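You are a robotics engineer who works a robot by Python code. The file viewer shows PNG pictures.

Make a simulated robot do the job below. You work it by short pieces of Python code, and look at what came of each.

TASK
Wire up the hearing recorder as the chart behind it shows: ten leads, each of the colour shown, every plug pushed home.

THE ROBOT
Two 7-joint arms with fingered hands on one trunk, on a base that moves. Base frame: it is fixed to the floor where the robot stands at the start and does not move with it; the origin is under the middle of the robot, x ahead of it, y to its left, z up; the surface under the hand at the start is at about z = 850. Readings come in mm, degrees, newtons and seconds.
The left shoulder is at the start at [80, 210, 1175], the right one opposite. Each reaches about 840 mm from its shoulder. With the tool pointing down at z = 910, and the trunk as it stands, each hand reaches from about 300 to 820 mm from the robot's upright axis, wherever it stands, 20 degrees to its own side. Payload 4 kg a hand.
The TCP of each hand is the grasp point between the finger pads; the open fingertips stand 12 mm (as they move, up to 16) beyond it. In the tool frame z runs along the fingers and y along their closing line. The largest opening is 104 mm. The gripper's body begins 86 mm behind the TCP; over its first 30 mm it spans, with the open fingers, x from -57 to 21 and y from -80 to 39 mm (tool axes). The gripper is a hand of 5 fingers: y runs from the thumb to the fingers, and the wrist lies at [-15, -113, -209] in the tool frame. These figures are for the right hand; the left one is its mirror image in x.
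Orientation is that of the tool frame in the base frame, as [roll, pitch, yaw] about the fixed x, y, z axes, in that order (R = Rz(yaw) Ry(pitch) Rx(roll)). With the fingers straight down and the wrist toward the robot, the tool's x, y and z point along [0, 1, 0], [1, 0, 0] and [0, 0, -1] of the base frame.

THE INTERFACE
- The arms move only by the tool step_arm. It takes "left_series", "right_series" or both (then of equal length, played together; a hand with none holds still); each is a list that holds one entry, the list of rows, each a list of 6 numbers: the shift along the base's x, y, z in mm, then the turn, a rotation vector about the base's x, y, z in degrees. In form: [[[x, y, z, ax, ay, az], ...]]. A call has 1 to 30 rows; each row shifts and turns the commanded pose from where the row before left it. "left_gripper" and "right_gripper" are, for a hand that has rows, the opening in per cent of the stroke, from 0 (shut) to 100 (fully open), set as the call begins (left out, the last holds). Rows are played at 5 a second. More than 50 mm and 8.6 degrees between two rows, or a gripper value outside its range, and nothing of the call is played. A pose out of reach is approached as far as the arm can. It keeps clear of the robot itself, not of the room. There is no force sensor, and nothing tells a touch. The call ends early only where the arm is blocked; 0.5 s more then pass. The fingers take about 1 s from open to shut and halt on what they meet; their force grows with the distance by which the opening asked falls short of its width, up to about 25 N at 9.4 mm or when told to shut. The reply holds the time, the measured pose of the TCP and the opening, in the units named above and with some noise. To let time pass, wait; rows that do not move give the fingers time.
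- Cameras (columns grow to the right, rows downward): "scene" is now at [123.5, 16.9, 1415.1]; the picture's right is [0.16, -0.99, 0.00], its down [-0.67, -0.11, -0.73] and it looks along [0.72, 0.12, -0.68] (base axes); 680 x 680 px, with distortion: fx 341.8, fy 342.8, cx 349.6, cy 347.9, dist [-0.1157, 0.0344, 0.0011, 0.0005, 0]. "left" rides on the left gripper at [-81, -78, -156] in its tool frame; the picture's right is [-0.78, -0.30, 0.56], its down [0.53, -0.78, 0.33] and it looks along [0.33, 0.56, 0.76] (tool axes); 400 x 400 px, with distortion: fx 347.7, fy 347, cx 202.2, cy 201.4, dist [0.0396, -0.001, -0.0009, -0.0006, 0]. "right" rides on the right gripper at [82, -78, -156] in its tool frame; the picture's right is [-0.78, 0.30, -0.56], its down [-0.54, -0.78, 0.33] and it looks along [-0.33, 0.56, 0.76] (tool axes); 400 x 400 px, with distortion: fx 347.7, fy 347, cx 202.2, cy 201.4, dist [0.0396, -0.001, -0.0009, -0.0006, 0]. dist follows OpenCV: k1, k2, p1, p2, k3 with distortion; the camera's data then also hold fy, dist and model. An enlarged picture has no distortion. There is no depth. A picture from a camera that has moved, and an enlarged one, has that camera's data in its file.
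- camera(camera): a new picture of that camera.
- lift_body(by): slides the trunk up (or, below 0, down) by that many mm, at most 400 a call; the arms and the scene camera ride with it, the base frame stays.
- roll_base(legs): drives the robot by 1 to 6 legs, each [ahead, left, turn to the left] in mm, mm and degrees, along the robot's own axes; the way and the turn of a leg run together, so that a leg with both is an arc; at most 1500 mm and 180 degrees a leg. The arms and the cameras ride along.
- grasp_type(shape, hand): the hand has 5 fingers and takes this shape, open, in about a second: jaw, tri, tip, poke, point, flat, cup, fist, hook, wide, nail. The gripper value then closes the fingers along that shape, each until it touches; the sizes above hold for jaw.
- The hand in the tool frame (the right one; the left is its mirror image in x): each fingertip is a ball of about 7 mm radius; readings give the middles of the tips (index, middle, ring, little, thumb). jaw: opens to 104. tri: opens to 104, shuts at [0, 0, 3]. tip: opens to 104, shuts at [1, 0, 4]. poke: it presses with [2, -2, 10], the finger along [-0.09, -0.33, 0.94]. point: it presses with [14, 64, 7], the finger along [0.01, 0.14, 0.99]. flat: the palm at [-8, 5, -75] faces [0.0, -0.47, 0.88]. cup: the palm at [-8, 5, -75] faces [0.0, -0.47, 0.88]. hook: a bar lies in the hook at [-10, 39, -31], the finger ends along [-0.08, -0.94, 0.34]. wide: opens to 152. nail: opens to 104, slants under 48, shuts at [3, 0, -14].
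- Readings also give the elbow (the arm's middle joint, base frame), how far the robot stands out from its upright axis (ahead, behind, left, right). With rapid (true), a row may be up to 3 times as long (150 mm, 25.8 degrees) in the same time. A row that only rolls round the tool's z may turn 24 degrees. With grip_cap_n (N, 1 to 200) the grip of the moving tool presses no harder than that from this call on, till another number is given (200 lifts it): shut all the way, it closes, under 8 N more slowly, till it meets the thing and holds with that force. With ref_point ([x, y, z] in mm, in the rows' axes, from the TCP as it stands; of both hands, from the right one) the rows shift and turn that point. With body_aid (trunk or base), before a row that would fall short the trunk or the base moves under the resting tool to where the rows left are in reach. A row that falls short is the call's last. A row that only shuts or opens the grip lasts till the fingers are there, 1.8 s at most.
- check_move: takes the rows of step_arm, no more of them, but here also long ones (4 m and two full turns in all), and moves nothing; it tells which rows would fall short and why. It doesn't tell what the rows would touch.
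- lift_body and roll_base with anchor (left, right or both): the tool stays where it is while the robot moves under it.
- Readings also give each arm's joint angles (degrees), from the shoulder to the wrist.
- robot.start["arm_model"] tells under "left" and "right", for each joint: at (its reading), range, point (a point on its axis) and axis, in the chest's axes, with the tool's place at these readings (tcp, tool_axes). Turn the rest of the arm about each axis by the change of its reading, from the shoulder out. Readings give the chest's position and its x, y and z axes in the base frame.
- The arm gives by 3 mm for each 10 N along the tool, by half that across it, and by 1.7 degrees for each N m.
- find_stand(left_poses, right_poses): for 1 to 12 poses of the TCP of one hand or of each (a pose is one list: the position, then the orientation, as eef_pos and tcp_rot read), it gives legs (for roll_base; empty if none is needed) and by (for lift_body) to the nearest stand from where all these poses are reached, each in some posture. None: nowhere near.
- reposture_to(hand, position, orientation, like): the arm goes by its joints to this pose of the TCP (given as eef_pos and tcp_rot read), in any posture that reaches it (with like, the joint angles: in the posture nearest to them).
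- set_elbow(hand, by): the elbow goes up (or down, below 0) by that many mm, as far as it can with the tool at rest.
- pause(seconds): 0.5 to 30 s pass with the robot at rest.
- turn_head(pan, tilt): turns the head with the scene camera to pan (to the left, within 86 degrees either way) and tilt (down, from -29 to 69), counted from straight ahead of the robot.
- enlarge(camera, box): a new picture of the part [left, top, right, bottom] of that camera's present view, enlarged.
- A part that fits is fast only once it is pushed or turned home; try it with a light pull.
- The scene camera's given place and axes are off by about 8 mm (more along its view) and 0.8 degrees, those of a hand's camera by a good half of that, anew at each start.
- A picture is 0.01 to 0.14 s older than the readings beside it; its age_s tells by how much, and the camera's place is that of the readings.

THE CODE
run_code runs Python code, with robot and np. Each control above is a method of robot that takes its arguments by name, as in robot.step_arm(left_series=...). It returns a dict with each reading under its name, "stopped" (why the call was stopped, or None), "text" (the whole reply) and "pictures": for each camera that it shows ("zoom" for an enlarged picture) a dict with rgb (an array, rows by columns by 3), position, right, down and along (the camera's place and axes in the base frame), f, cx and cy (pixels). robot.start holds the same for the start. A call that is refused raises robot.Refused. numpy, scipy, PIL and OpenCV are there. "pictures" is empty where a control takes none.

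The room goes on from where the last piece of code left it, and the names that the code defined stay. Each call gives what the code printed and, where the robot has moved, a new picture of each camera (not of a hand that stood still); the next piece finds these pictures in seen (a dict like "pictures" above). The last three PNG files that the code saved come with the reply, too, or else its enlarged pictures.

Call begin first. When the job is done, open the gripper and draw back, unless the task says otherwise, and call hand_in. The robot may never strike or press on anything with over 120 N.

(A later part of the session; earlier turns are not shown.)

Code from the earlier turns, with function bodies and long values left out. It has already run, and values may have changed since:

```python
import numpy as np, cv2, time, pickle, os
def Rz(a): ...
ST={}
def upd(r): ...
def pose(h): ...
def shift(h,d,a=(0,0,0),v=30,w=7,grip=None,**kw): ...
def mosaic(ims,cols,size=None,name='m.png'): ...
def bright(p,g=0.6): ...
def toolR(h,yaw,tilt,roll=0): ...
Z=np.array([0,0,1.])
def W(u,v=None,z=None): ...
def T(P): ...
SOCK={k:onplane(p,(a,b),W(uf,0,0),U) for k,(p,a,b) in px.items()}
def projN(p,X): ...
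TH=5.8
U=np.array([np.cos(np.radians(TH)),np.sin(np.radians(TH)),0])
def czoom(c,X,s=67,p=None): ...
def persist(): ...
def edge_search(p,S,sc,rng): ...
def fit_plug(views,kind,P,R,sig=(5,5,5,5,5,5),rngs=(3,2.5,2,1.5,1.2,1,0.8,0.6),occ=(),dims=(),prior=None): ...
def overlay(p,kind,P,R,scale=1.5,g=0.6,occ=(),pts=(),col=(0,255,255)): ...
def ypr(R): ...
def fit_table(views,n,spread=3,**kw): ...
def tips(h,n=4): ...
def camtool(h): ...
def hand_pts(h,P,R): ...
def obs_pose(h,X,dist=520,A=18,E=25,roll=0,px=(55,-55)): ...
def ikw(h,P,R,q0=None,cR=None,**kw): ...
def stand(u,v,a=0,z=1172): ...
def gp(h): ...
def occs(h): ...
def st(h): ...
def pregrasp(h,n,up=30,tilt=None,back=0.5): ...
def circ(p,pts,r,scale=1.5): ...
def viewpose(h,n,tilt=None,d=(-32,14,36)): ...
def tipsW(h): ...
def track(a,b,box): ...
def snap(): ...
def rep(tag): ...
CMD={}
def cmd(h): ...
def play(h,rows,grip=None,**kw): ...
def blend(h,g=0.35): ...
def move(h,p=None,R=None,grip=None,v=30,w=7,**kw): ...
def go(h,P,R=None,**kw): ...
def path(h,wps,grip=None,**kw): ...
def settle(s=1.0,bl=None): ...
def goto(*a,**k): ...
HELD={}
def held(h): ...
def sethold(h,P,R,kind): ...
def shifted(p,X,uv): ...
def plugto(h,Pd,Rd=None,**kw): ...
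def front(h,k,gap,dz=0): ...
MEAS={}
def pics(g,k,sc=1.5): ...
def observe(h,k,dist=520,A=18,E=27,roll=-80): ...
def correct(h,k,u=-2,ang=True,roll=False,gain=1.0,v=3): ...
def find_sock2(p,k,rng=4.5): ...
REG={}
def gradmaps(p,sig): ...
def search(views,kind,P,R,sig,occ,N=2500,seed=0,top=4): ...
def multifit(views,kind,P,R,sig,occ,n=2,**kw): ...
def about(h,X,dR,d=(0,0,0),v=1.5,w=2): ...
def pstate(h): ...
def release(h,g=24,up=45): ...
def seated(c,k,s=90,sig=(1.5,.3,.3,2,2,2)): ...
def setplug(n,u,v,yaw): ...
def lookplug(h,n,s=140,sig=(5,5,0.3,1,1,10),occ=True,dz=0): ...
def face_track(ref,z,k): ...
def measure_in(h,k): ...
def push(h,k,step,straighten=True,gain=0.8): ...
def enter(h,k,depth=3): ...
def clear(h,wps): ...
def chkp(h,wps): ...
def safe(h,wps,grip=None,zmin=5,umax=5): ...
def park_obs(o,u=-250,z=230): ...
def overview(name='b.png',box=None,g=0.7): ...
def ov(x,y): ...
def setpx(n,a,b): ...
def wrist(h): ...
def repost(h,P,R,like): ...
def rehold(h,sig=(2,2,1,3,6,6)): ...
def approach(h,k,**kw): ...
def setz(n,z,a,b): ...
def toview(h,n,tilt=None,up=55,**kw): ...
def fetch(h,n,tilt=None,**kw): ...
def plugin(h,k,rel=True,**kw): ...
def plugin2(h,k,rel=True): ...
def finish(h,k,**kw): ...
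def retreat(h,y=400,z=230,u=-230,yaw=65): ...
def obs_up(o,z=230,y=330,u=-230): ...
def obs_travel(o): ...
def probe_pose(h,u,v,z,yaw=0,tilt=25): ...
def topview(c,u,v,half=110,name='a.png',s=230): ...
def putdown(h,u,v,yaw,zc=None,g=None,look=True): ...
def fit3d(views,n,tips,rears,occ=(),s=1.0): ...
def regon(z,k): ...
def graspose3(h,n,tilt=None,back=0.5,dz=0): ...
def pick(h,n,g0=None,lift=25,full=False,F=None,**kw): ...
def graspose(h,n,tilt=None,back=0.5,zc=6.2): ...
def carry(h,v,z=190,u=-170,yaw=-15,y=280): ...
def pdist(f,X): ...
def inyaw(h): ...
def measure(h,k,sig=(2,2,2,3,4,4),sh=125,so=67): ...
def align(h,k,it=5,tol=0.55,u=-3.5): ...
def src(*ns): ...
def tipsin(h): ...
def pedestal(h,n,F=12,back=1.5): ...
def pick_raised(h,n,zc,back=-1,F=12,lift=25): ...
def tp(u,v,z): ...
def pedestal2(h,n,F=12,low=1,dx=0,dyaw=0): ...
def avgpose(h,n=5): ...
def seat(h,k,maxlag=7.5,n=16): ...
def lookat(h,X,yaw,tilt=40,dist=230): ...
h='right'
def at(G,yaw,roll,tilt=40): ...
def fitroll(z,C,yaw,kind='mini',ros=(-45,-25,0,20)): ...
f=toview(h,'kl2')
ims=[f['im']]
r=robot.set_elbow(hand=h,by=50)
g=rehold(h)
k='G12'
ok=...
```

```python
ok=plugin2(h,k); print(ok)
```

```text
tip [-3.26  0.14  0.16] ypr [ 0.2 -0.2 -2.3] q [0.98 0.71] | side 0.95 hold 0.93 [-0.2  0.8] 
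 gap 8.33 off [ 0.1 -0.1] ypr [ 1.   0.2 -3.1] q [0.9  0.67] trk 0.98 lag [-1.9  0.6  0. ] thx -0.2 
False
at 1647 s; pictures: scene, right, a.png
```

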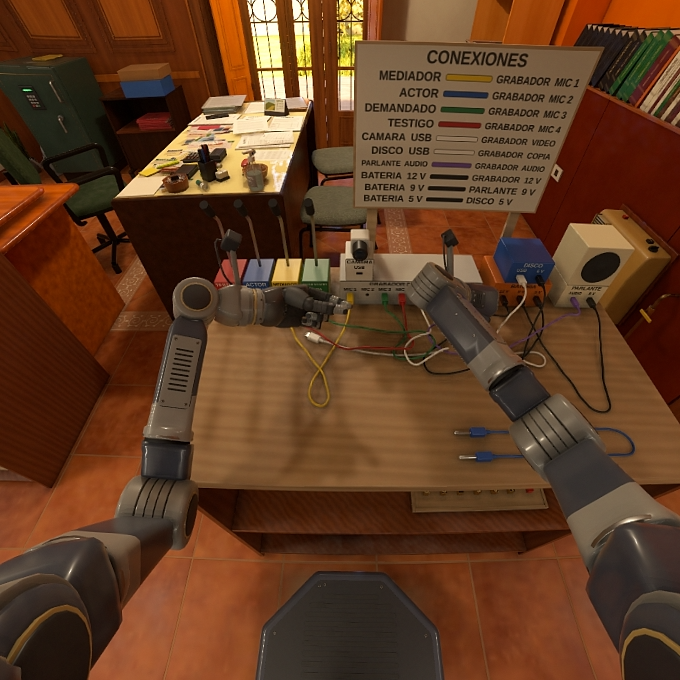

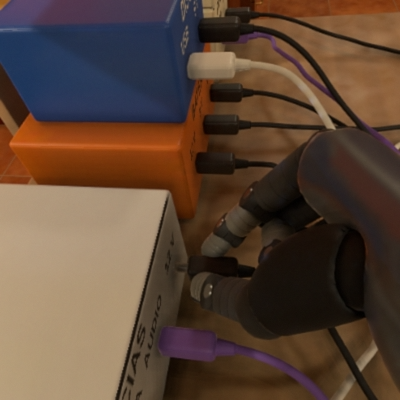

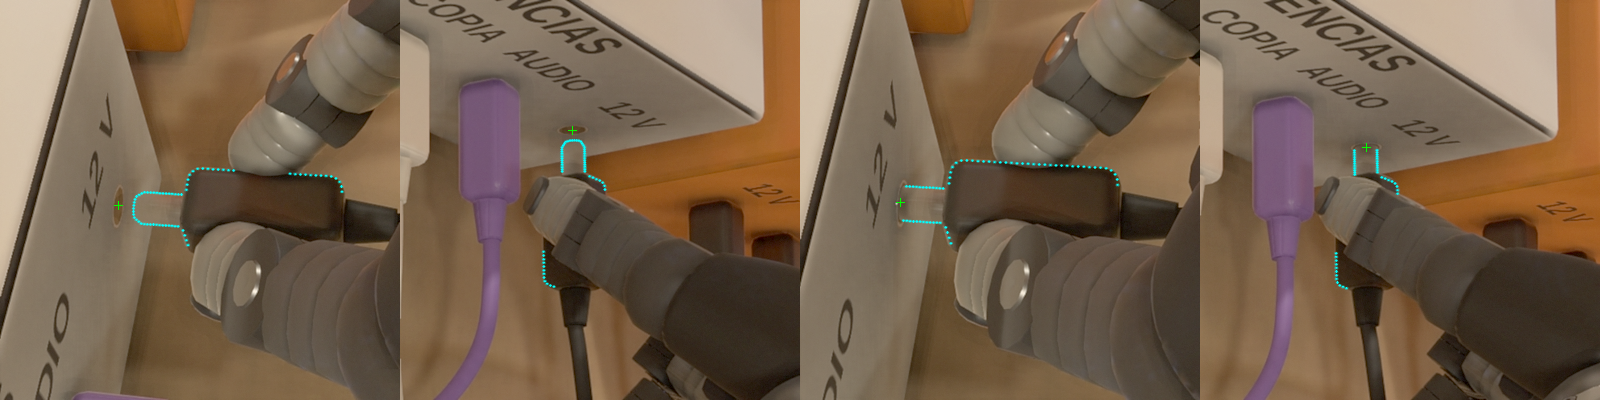

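```python
g=push(h,k,1.5); ims=pics(MEAS[h],k,1.0); ok=g['ok'] and g['gap']<8.0 and seat(h,k); ims+=pics(MEAS[h],k,1.0)
mosaic(ims,len(ims),name='a.png'); print(ok)
if ok: finish(h,k)
```

```text
gap 6.35 off [0.1 0.6] ypr [11.3 -2.1 -2.8] q [0.77 0.58] trk 0.94 lag [-1.6 -1.6  0.4] thx -1.6 
 gap 6.65 off [-0.   0.6] ypr [11.4 -1.8 -3.2] q [0.73 0.61] trk 0.98 lag [-3.5 -1.6  0.8] thx -4.4 
 gap 4.83 off [-0.   0.5] ypr [ 8.9 -0.6 -3. ] q [0.47 0.35] trk 0.90 lag [-1.9  1.9  1.1] thx -3.6 BAD
slip?
False
at 1652 s; pictures: scene, right, a.png
```

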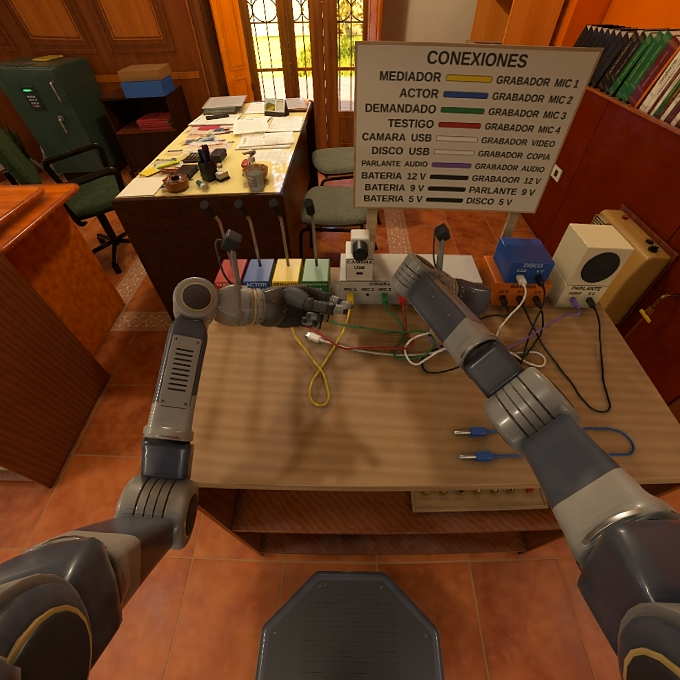

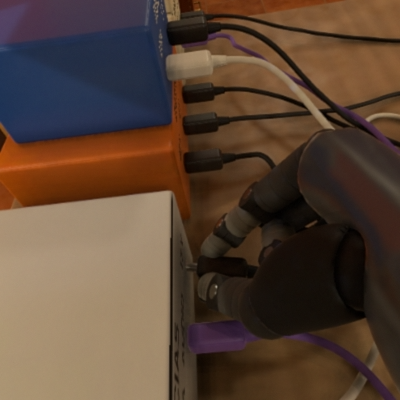

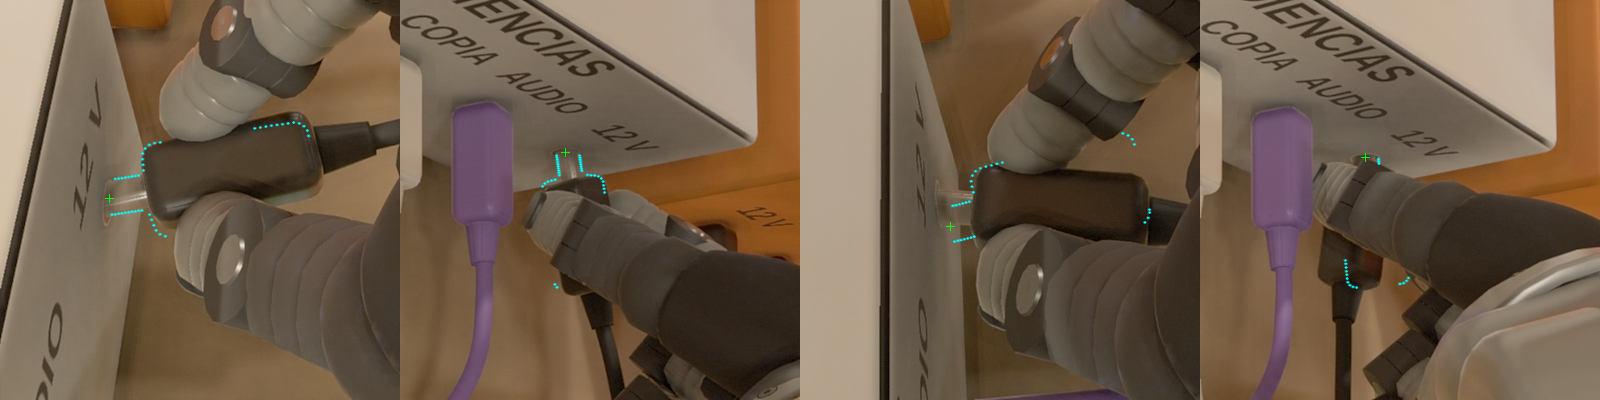

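```python
shift(h,-U*12,v=2); settle(0.8,h)
Ph,Rh=held(h); z=czoom(h,Ph-6*Rh[:,0],130); best=None; t=tipsW(h)[[0,4]].mean(0)
for yaw in (-15,-5,5,15):
    for dx in (6,10):
        R0=Rz(TH+yaw); g=multifit([z],'dc',t+R0[:,0]*dx-Z*1.5,R0,(3,2,1.5,5,6,6),occs(h))
        if best is None or g['sc']>best['sc']: best=g
g=best; print(ypr(g['R']).round(1),g['q'],T(g['P'])); sethold(h,g['P'],g['R'],'dc'); HELD[h]['name']='kl2'; print(tipsin(h).tolist(),ST[h+'_fingertips'][0],ST[h+'_fingertips'][4])
mosaic([overlay(z,'dc',g['P'],g['R'],1.3,occ=occs(h)),bright(czoom('left',SOCK[k]-20*U,60))],2,size=520,name='a.png')
```

```text
[-15.3  -2.1  -0.1] [1.] [ -16.45 -101.63   26.1 ]
[[-6.5, -11.9, 4.2], [-9.1, 10.7, -0.1]] [1.0, 9.7, 4.7] [-5.1, -12.6, 4.2]
at 1654 s; pictures: scene, right, a.png
```

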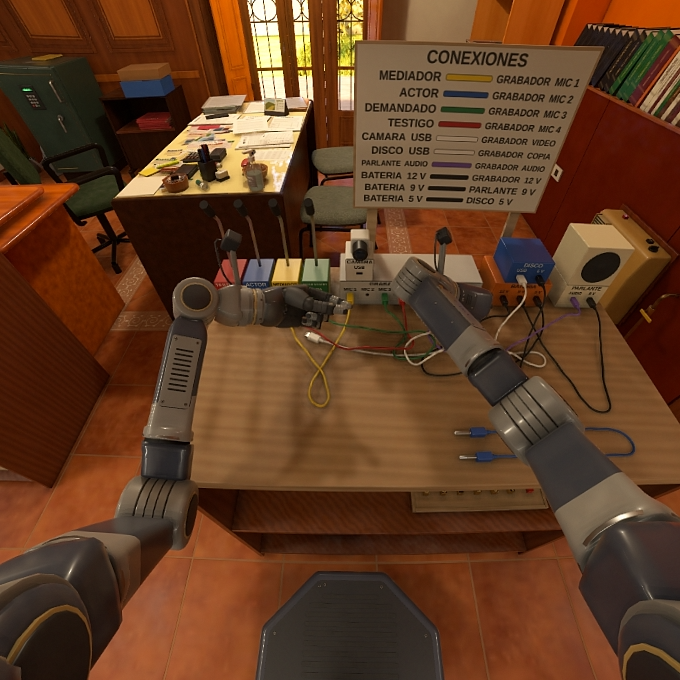

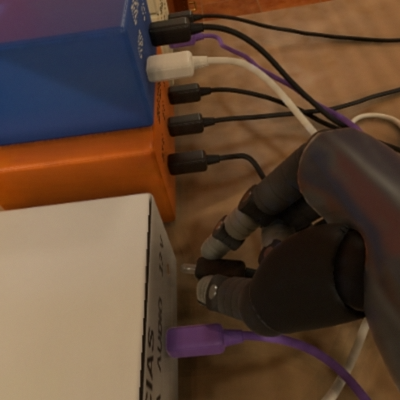

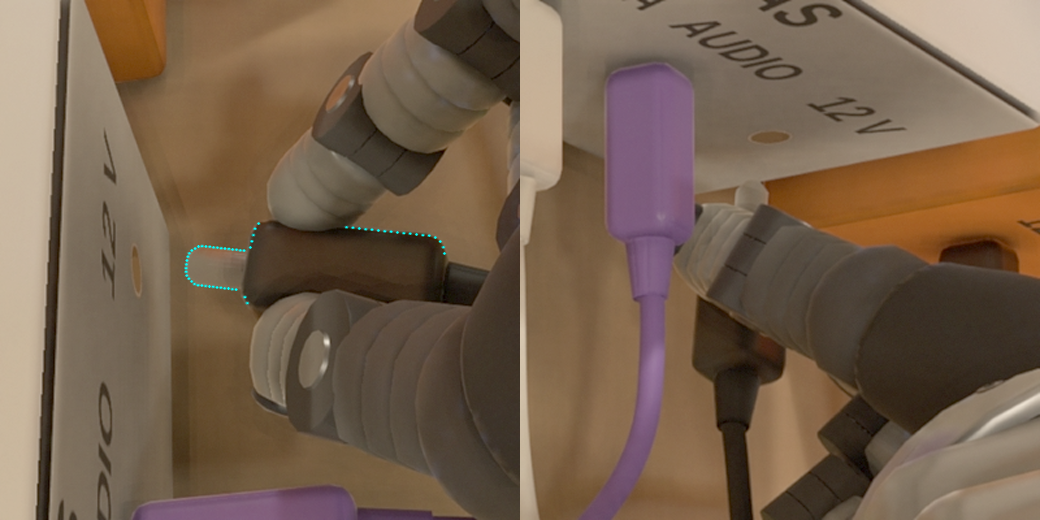

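```python
P,R=cmd(h); safe(h,[(P-U*40+Z*45,None,8,4),(W(-200,-90,90),toolR(h,TH+5,40),12,4),(W(-275,-60,60),toolR(h,TH+25,40),12,4)]); obs_travel('left'); settle(0.6,h); g=rehold(h); st(h)
f=putdown(h,-275,-55,32); mosaic([g['im'],f['im']],2,name='a.png'); st(h)
```

```text
rehold q [0.91] turned [ 0.1  0.8 -1.4] shift [ 1. -2.  0.] w 0.0
right tcp [-274.6  -59.    58.6] w 0.0 q [  90.   14. -103.  127.  -19.  -83.   93.] elb [-679. -119.   34.]
kl2 C [-280.7  -52.6    6.1] ypr [41.4 -0.   0.2] q [0.76] [130] moved [-5.7  2.4  0. ]
right tcp [-310.6  -61.6   43.4] w 25.8 q [  92.   42. -122.  131.  -14.  -82.  120.] elb [-684. -243.  109.]
at 1669 s; pictures: scene, right, left, a.png
```

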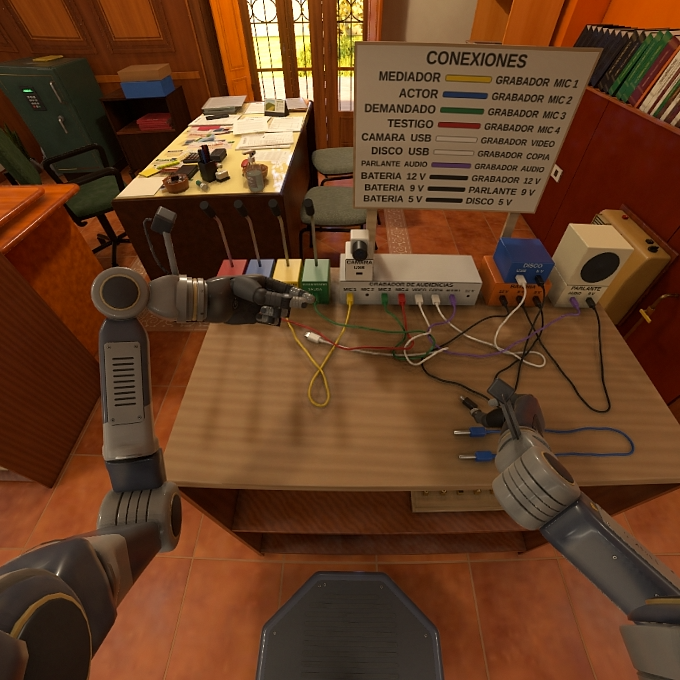

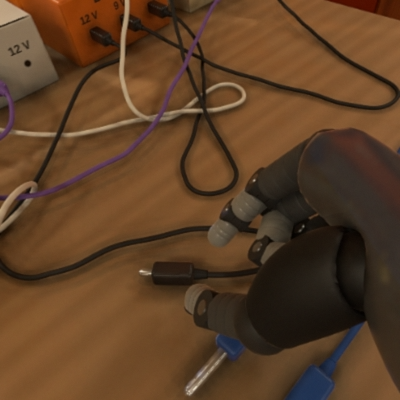

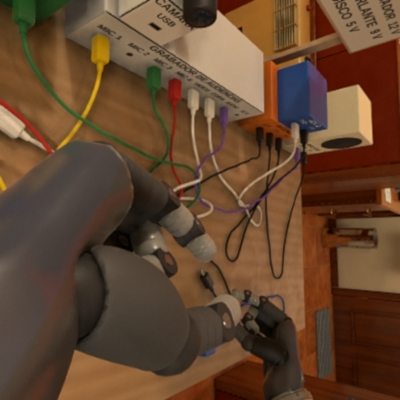

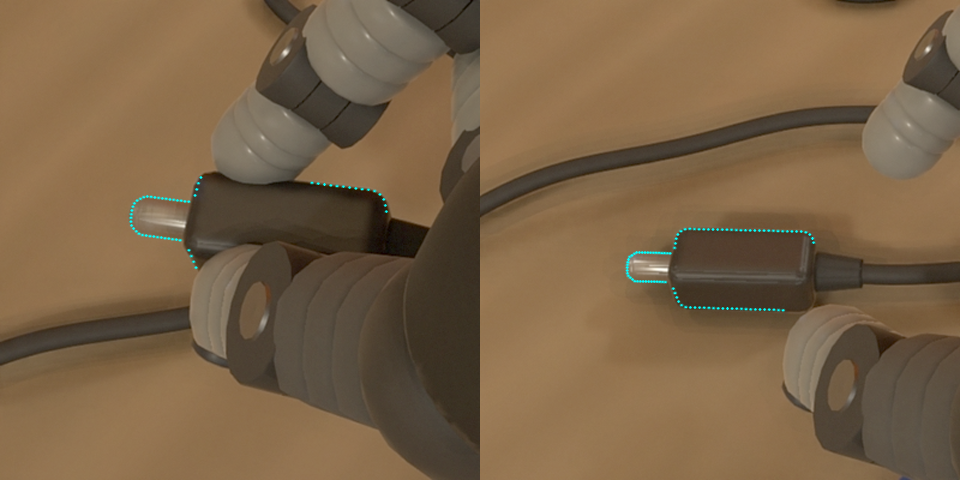

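```python
PRE=1
Pv,Rv=viewpose(h,'kl2'); safe(h,[(Pv,Rv,10,5)],grip=24); settle(0.8,h); f=lookplug(h,'kl2'); ims=[f['im']]
def relyaw(h):
    Ph,Rh=held(h); y=pose(h)[1][:,1]*(-1); a=Rh.T@y; return round(float(np.degrees(np.arctan2(a[0],a[1]))),1)
if f['ok']: ims.append(pick(h,'kl2',zc=6.0,F=12,back=2.0)); print('rel yaw',relyaw(h))
mosaic(ims,len(ims),name='a.png')
```

```text
kl2 C [-280.4  -51.7    6.1] ypr [41.6  0.1  0.4] q [0.87] [135] moved [0.2 0.9 0. ]
picked: z lag -0.2 w 11.4 ypr [41.7 -2.4 -0.4] q [0.87] tips in plug [[-14.3, -15.0, -1.6], [-14.6, 9.0, -1.0]] tool [0.6, 12.0, 4.2] [1.0, -11.9, 2.7]
rel yaw 1.1
at 1678 s; pictures: scene, right, a.png
```

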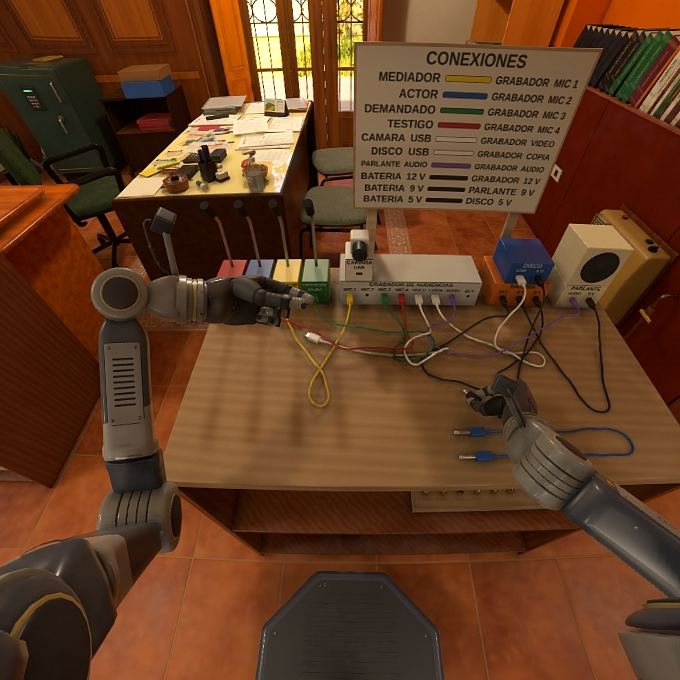

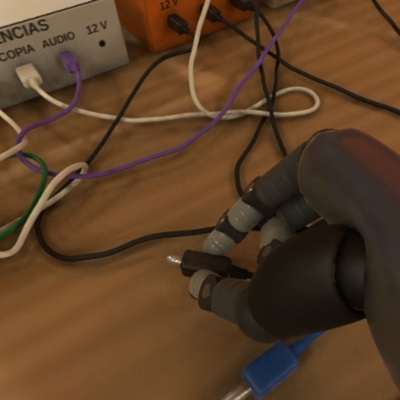

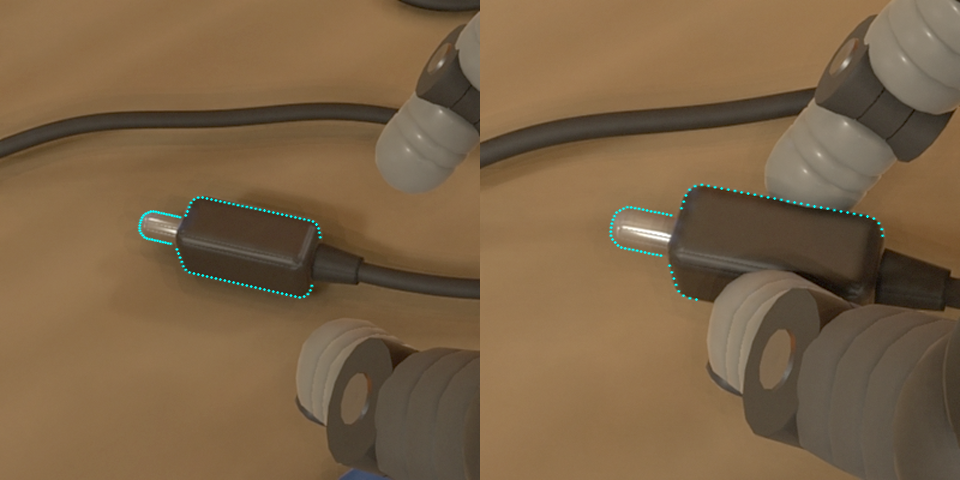

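```python
code=open('lib35.py').read().replace("or min(g['q'])<0.5:","or min(g['q'])<0.5 or abs(ypr(g['R'])[0])>6:")
open('lib36.py','w').write(code); exec(code)
P,R=cmd(h); safe(h,[(P+Z*40,None,12,5),(W(-190,-103,110),toolR(h,TH+12,40),15,5)]); settle(0.6,h); g=rehold(h); print(relyaw(h))
ok=approach(h,k); print(ok)
if ok: ok=align(h,k); print(ok,tipsin(h).tolist(),relyaw(h)); ims=pics(MEAS[h],k,1.0)
if ok and abs(relyaw(h))<7:
    g=enter(h,k,depth=3.5); ims+=pics(MEAS[h],k,1.0)
mosaic(ims,len(ims),name='a.png')
```

```text
rehold q [0.93] turned [-0.3 -0.8 -1.8] shift [2.3 0.6 0.1] w 11.5
-0.7
rehold q [0.97] turned [-0.1  2.9  3.1] shift [-1.1 -1.2 -0.6] w 10.8
right tcp [ -34.6 -106.7   31.5] w 10.8 q [ 24.  60. -74.  61.  -0. -83. 146.] elb [-433. -161.  170.]
True
tip [-7.31 -2.26 -1.56] ypr [ 1.1  2.  -0.8] q [0.93 0.93] | side 0.97 hold 0.98 [-0.5  2.1] 
tip [-3.6   0.87  0.4 ] ypr [ 0.7  0.4 -1.9] q [0.98 0.93] | side 0.95 hold 0.97 [0.  2.1] 
True [[-14.8, -14.1, 0.8], [-14.4, 10.5, 1.0]] 4.0
 gap 8.06 off [0.2 0. ] ypr [ 2.4  0.5 -3.9] q [0.89 0.83] trk 0.98 lag [-0.7 -0.   0.1] thx -0.7
at 1691 s; pictures: scene, right, left, a.png
```

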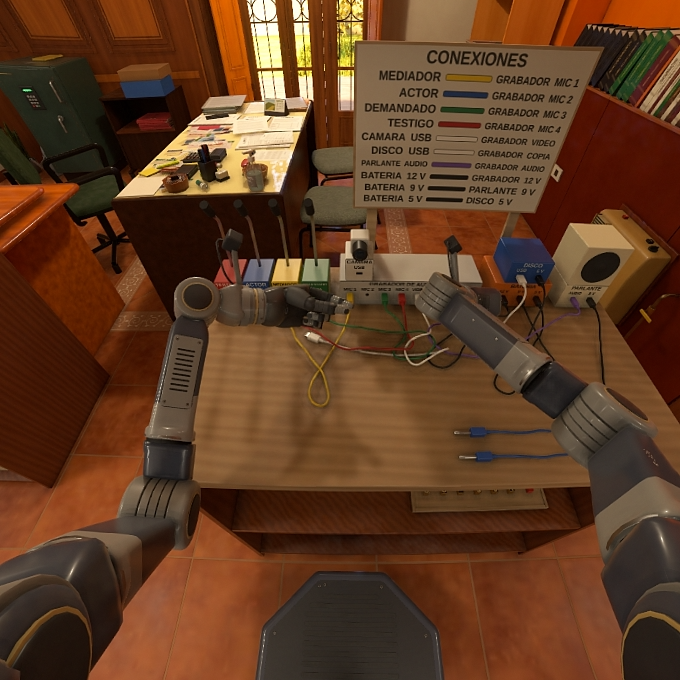

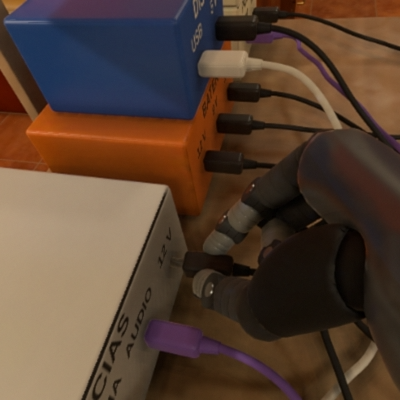

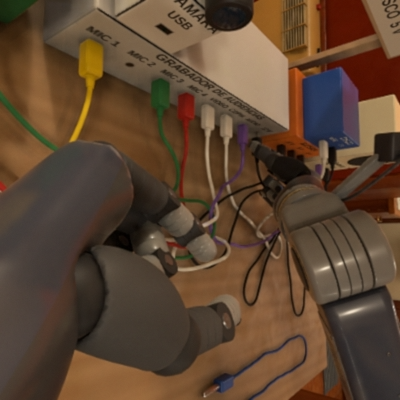

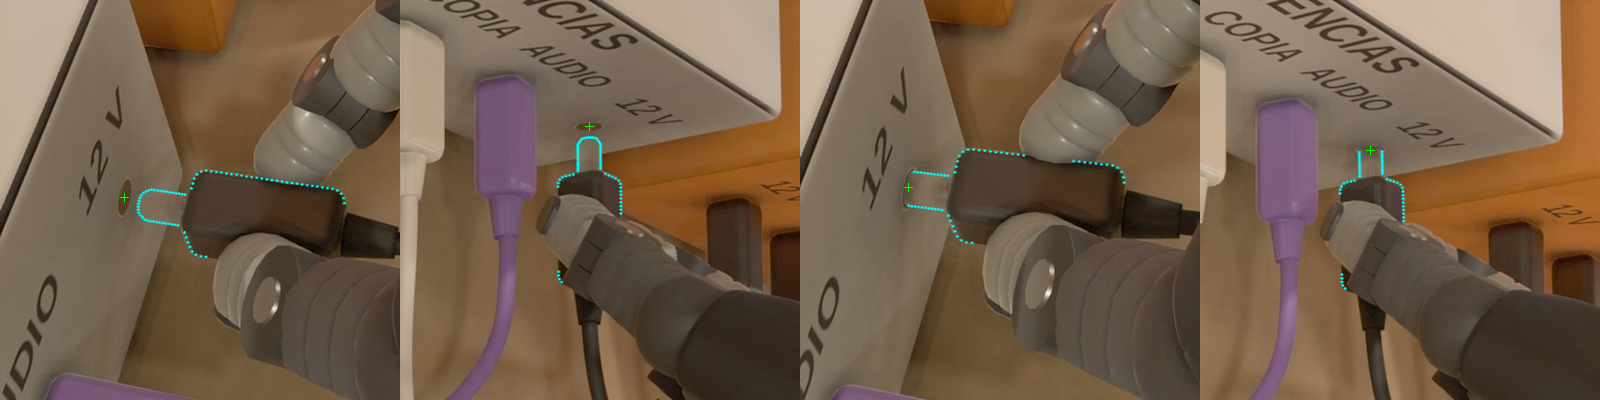

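```python
X=SOCK[k]-3*U; za=czoom(h,X-REG[h],67); zb=czoom('left',X,67)
def crop(z,X,n=70):
    c=projN(z,X); return cv2.resize(cv2.getRectSubPix(bright(z),(2*n,2*n),(float(c[0]),float(c[1]))),(600,600),interpolation=cv2.INTER_CUBIC)
mosaic([crop(za,X-REG[h],120),crop(zb,X,45)],2,name='a.png')
```

```text
at 1691 s; pictures: a.png
```

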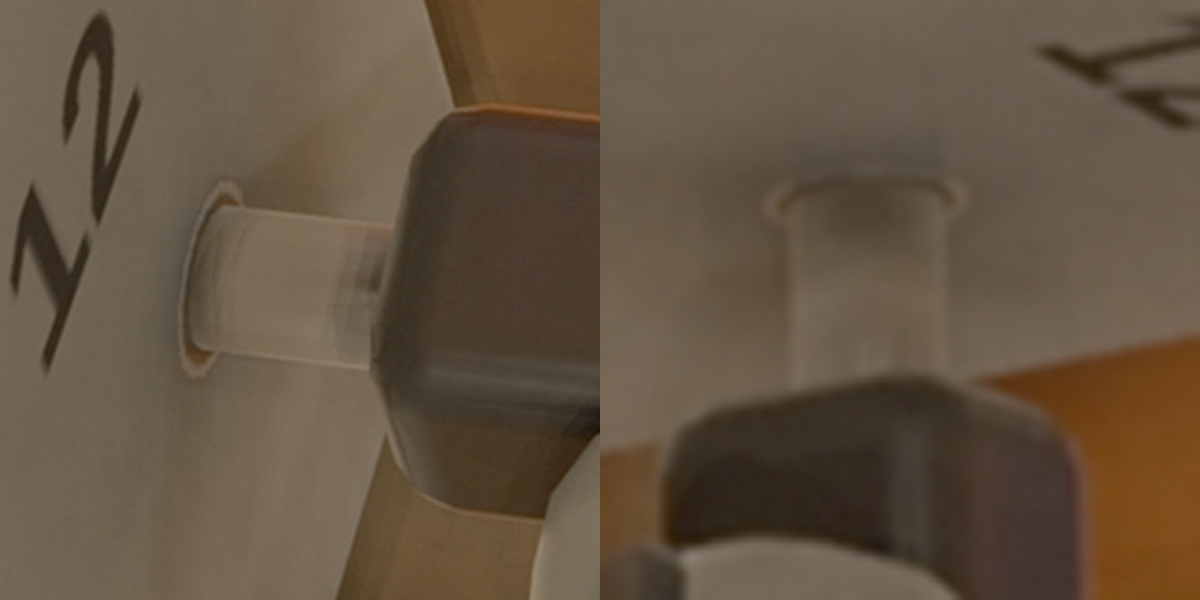

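```python
for i in range(5):
    g=push(h,k,1.5,gain=1.0)
    if not g['ok'] or abs(ypr(g['R'])[0])>5 or g['gap']<5.5: break
ims=pics(MEAS[h],k,1.0)
ok=g['ok'] and g['gap']<5.5 and seat(h,k); ims+=pics(MEAS[h],k,1.0)
mosaic(ims,len(ims),name='a.png'); print(ok)
if ok: finish(h,k)
```

```text
gap 6.90 off [0.1 0. ] ypr [-0.7  0.3 -5.3] q [0.85 0.94] trk 0.98 lag [-1.3  0.5 -0.1] thx -0.7 
 gap 5.99 off [-0.1 -0.1] ypr [ 1.6 -0.4 -5.6] q [0.87 0.92] trk 0.99 lag [-1.2 -0.7  0.2] thx -2.9 
 gap 5.50 off [ 0.  -0.1] ypr [ 0.4  0.5 -6.4] q [0.88 0.9 ] trk 0.97 lag [-2.   0.2  1. ] thx -2.9 
 gap 4.78 off [ 0.  -0.1] ypr [ 1.1 -0.4 -7.1] q [0.84 0.75] trk 0.97 lag [-3.2 -0.4  1.6] thx -1.6 
 gap 0.55 off [ 0.  -0.1] ypr [ 0.4  0.  -6.2] q [0.91 1.  ] trk 0.96 lag [-2.6 -0.1  0.3] thx -1.6 
 gap 0.29 off [-0. -0.] ypr [ 0.2 -0.1 -6.1] q [1.   0.92] trk 0.94 lag [-3.2  0.9  1.3] thx -2.9 
 gap 0.30 off [ 0.  -0.1] ypr [-0.1 -0.3 -6. ] q [0.93 1.  ] trk 0.94 lag [-4.5  1.3  0.8] thx -2.9 
home
True
after release gap 0.36 [ 0.2  0.2 -2.8] [0.97] trk 0.72
at 1706 s; pictures: scene, right, a.png
```

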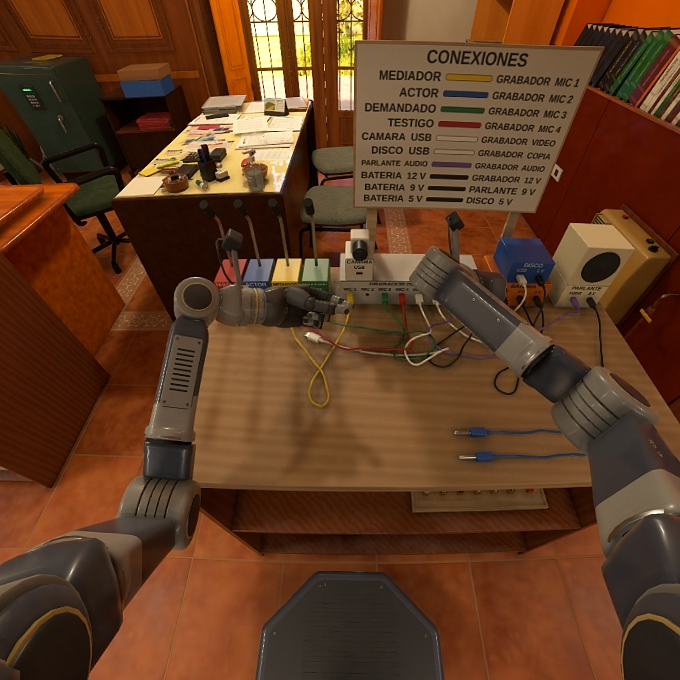

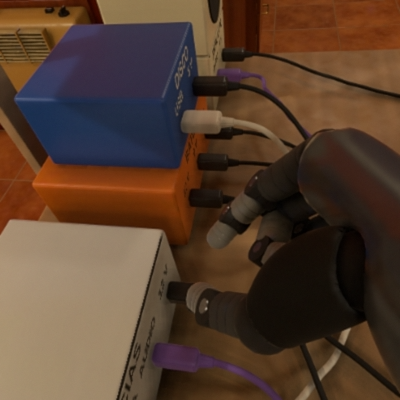

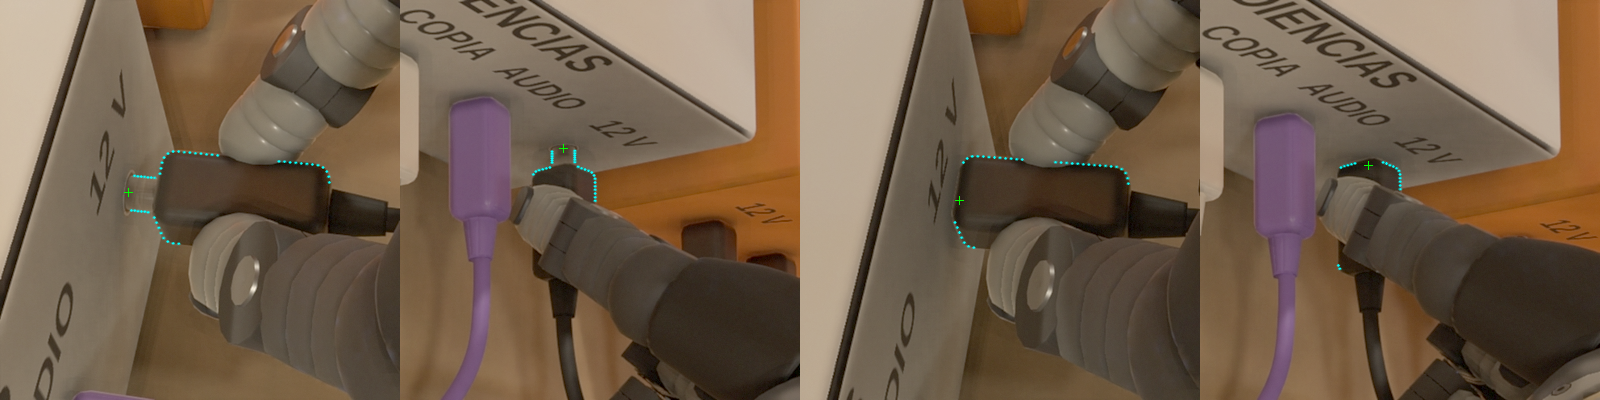

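```python
persist(); retreat('right'); obs_travel('left'); st(h); goto(-738,150); overview('b.png')
f=toview(h,'b1',sig=(6,6,0.3,1,1,12)); ims=[f['im']]
if f['ok']: ims.append(pick(h,'b1',zc=7.0,F=12.5,back=1.5)); print('rel yaw',relyaw(h))
mosaic(ims,len(ims),name='a.png')
```

```text
right tcp [-228.8 -226.   230. ] w 21.4 q [ 81.  71. -54.  94.  80. -76.  39.] elb [-634. -319.  214.]
base [-738.06  147.67   -0.2 ]
right tcp [-350.5  -88.7   43.1] w 26.5 q [102.  10. -65. 116.  60. -94.  -3.] elb [-688.  -98.   29.]
b1 C [-337.3  -54.6    7.1] ypr [90.4 -0.6 -0.2] q [0.84] [232] moved [ 0.2 -0.6 -0.1]
picked: z lag -0.5 w 11.2 ypr [92.1 -1.7 -2.3] q [0.9] tips in plug [[-13.7, -12.0, 0.4], [-14.0, 10.9, -0.1]] tool [1.8, 9.7, 3.8] [0.2, -13.1, 3.3]
rel yaw 3.1
at 1725 s; pictures: scene, right, left, b.png, a.png
```

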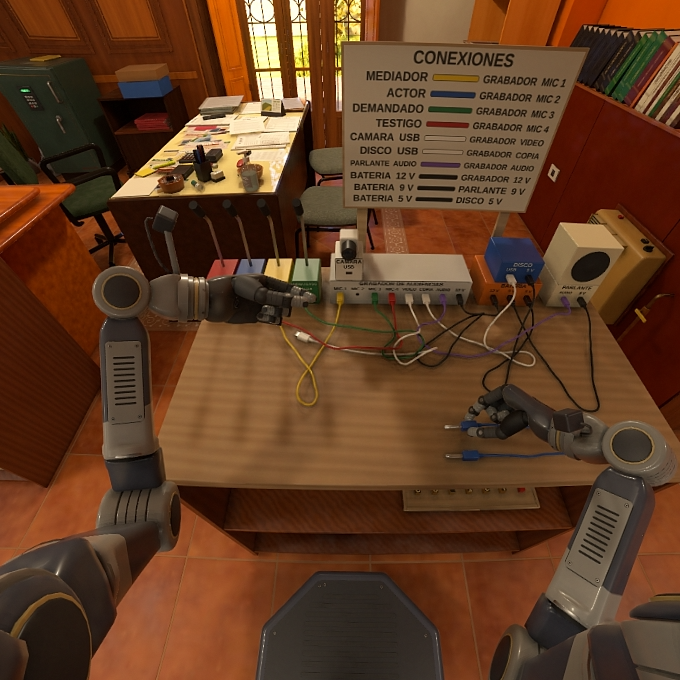

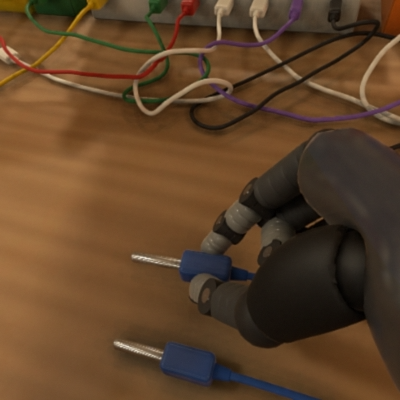

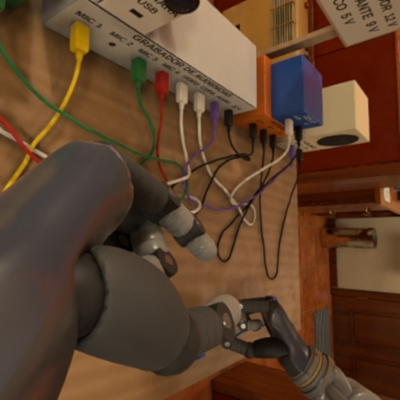

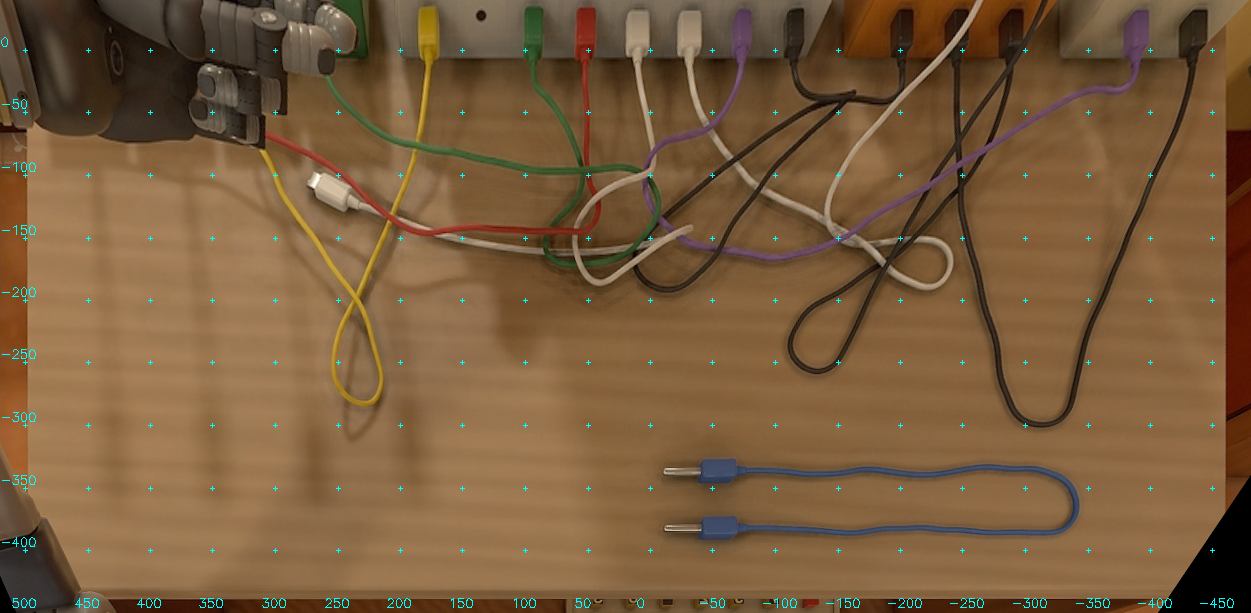

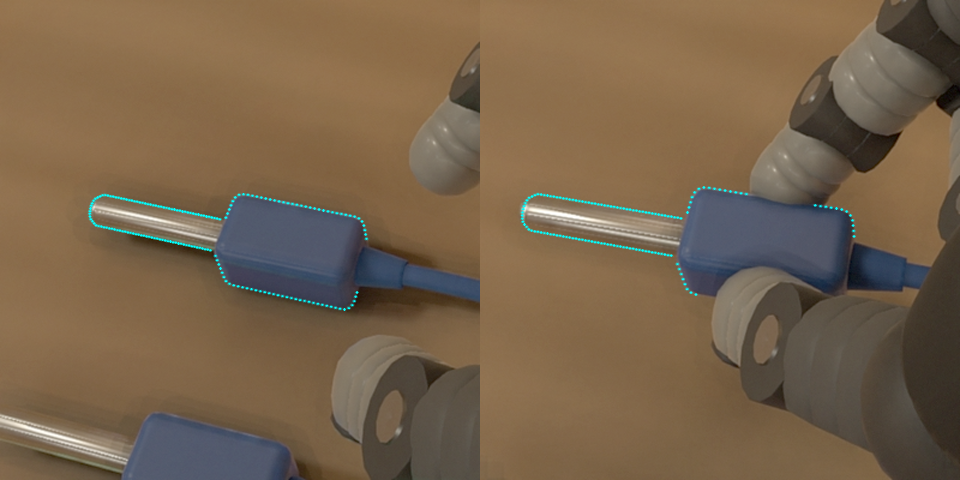

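```python
safe(h,[(W(-320,-70,90),toolR(h,TH+88,40),15,5)]); r=robot.set_elbow(hand=h,by=35); upd(r); CMD.clear(); st(h)
goto(-738,416); g=rehold(h)
safe(h,[(W(-265,170,115),toolR(h,TH+60,40),15,6),(W(-190,136,120),toolR(h,TH+12,40),15,6)]); settle(0.6,h); st(h); g=rehold(h); print(relyaw(h)); k='M2'
ok=approach(h,k); print(ok)
if ok: ok=align(h,k); print(ok,tipsin(h).tolist(),relyaw(h)); mosaic(pics(MEAS[h],k,1.5),2,name='a.png')
```

```text
right tcp [-320.2  -71.5   89.6] w 11.4 q [ 94.  36. -75. 117.  71. -76.  21.] elb [-693. -228.   80.]
base [-733.56  418.6    -0.2 ]
rehold q [0.78] turned [ 0.6 -2.9 -4. ] shift [ 0.1 -1.2  0.5] w 11.4
right tcp [-190.1  136.2  118.2] w 11.4 q [  47.   42.  -64.  111.   -6. -100.  110.] elb [-543.   56.   95.]
rehold q [0.89] turned [ 0.2 -1.7  2.5] shift [ 2.4 -0.5  0.8] w 11.4
1.5
rehold q [0.82] turned [-1.   0.4  0.1] shift [-2.6  1.1 -0.7] w 11.4
right tcp [-52.4 135.   32.5] w 11.4 q [ 22.  53. -56.  64.  -7. -87. 129.] elb [-451.  105.  140.]
True
tip [-5.84 -0.89 -1.16] ypr [ 0.1 -1.6  1.4] q [0.94 0.77] | side 0.97 hold 0.97 [-0.1  2.2] 
tip [-3.54  0.35 -0.13] ypr [ 0.  -1.6  1.6] q [0.99 0.8 ] | side 0.96 hold 0.96 [-1.2  1.8] 
True [[-14.5, -13.0, 1.4], [-15.0, 10.9, 2.3]] 1.5
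at 1749 s; pictures: scene, right, left, a.png
```

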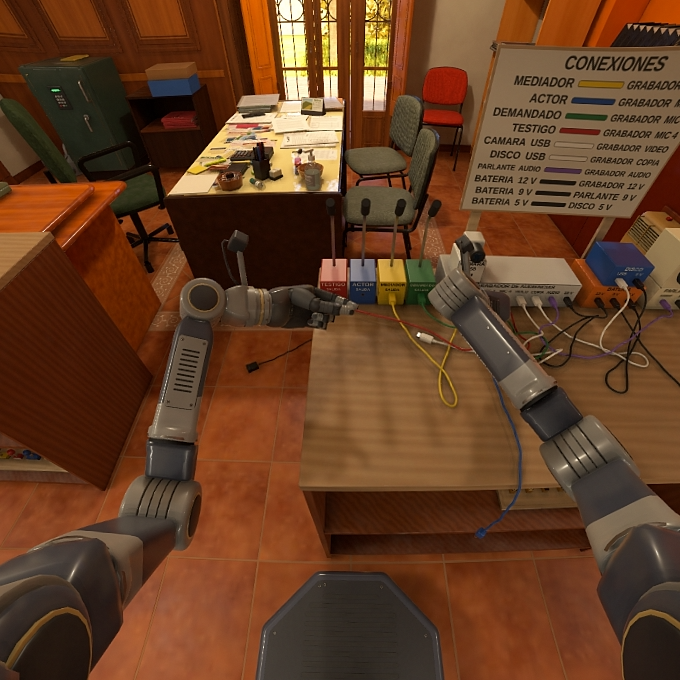

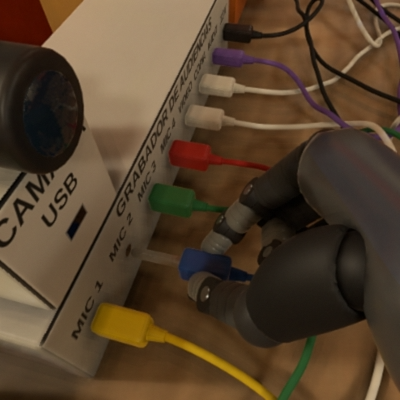

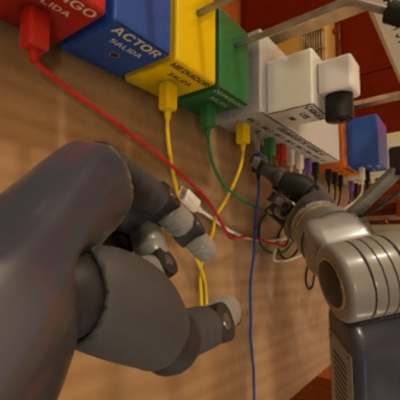

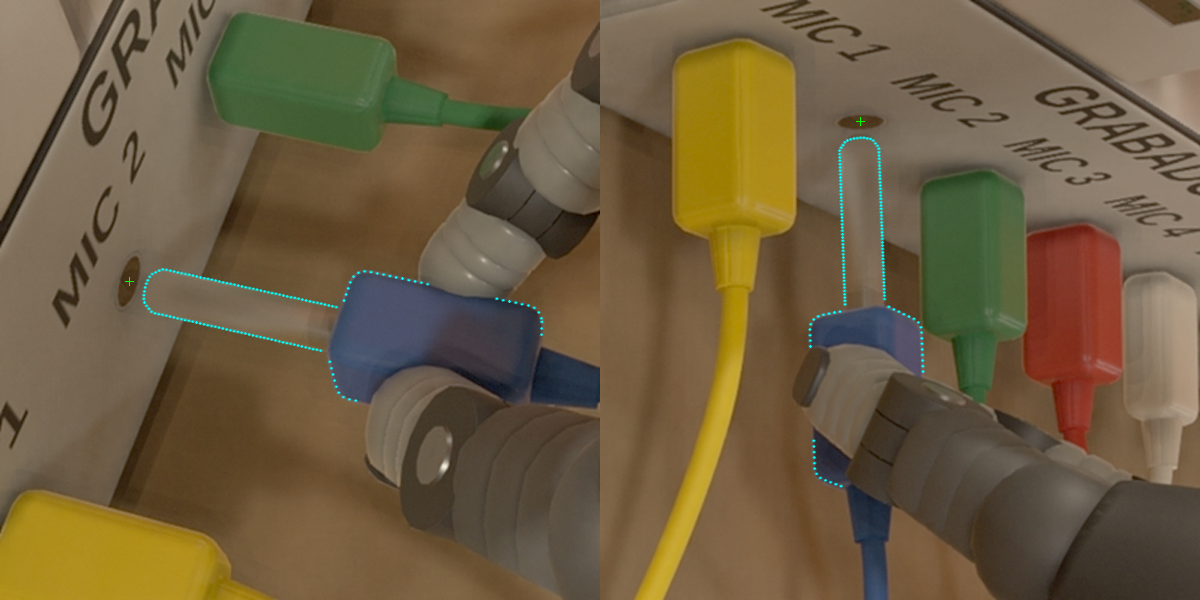

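```python
ok=plugin2(h,k); print(ok)
```

```text
tip [-3.5   0.07 -0.28] ypr [-0.  -1.6  1.7] q [0.99 0.84] | side 0.96 hold 0.96 [-1.2  1.9] 
 gap 26.65 off [-0.2  0. ] ypr [ 0.1 -2.   1.1] q [1.   0.88] trk 0.96 lag [-0.1 -0.1 -0.4] thx 1.8 
 gap 24.16 off [ 0.  -0.1] ypr [0.4 0.3 1.2] q [1.   0.87] trk 0.97 lag [ 0.2 -1.3 -1.8] thx 1.8 
 gap 21.08 off [-0.3 -0.3] ypr [-0.4 -0.7  1.3] q [0.95 0.89] trk 0.96 lag [ 0.3 -0.5 -1.1] thx 1.8 
 gap 15.88 off [-0.2  0. ] ypr [ 0.  -1.4  0. ] q [0.88 0.89] trk 0.97 lag [-1.7 -1.1  0.8] thx 0.2 
 gap 12.04 off [-0.2 -0. ] ypr [ 0.2 -0.8  1.2] q [0.94 0.91] trk 0.95 lag [-1.5 -1.8  0.5] thx 0.2 
 gap 6.38 off [-0.2 -0.2] ypr [-0.4 -1.2  2.1] q [0.78 0.8 ] trk 0.93 lag [-3.  -1.2 -0.6] thx 0.8 
 gap 2.00 off [ 0.1 -0.3] ypr [ 0.1 -0.5  2.9] q [0.77 0.91] trk 0.95 lag [-2.2 -1.1  0.6] thx 2.2 
 gap 0.48 off [-0.1 -0.2] ypr [-0.3 -1.   2.9] q [0.93 0.89] trk 0.94 lag [-4.1 -0.3 -0.6] thx 2.2 
 gap 0.45 off [-0.1 -0.3] ypr [-0.8 -1.8  1.3] q [0.73 0.86] trk 0.96 lag [-5.7 -0.2  1.9] thx 1.3 
home
after release gap 0.45 [-0.2 -0.4  1. ] [0.89] trk 0.85
True
at 1771 s; pictures: scene, right, a.png
```

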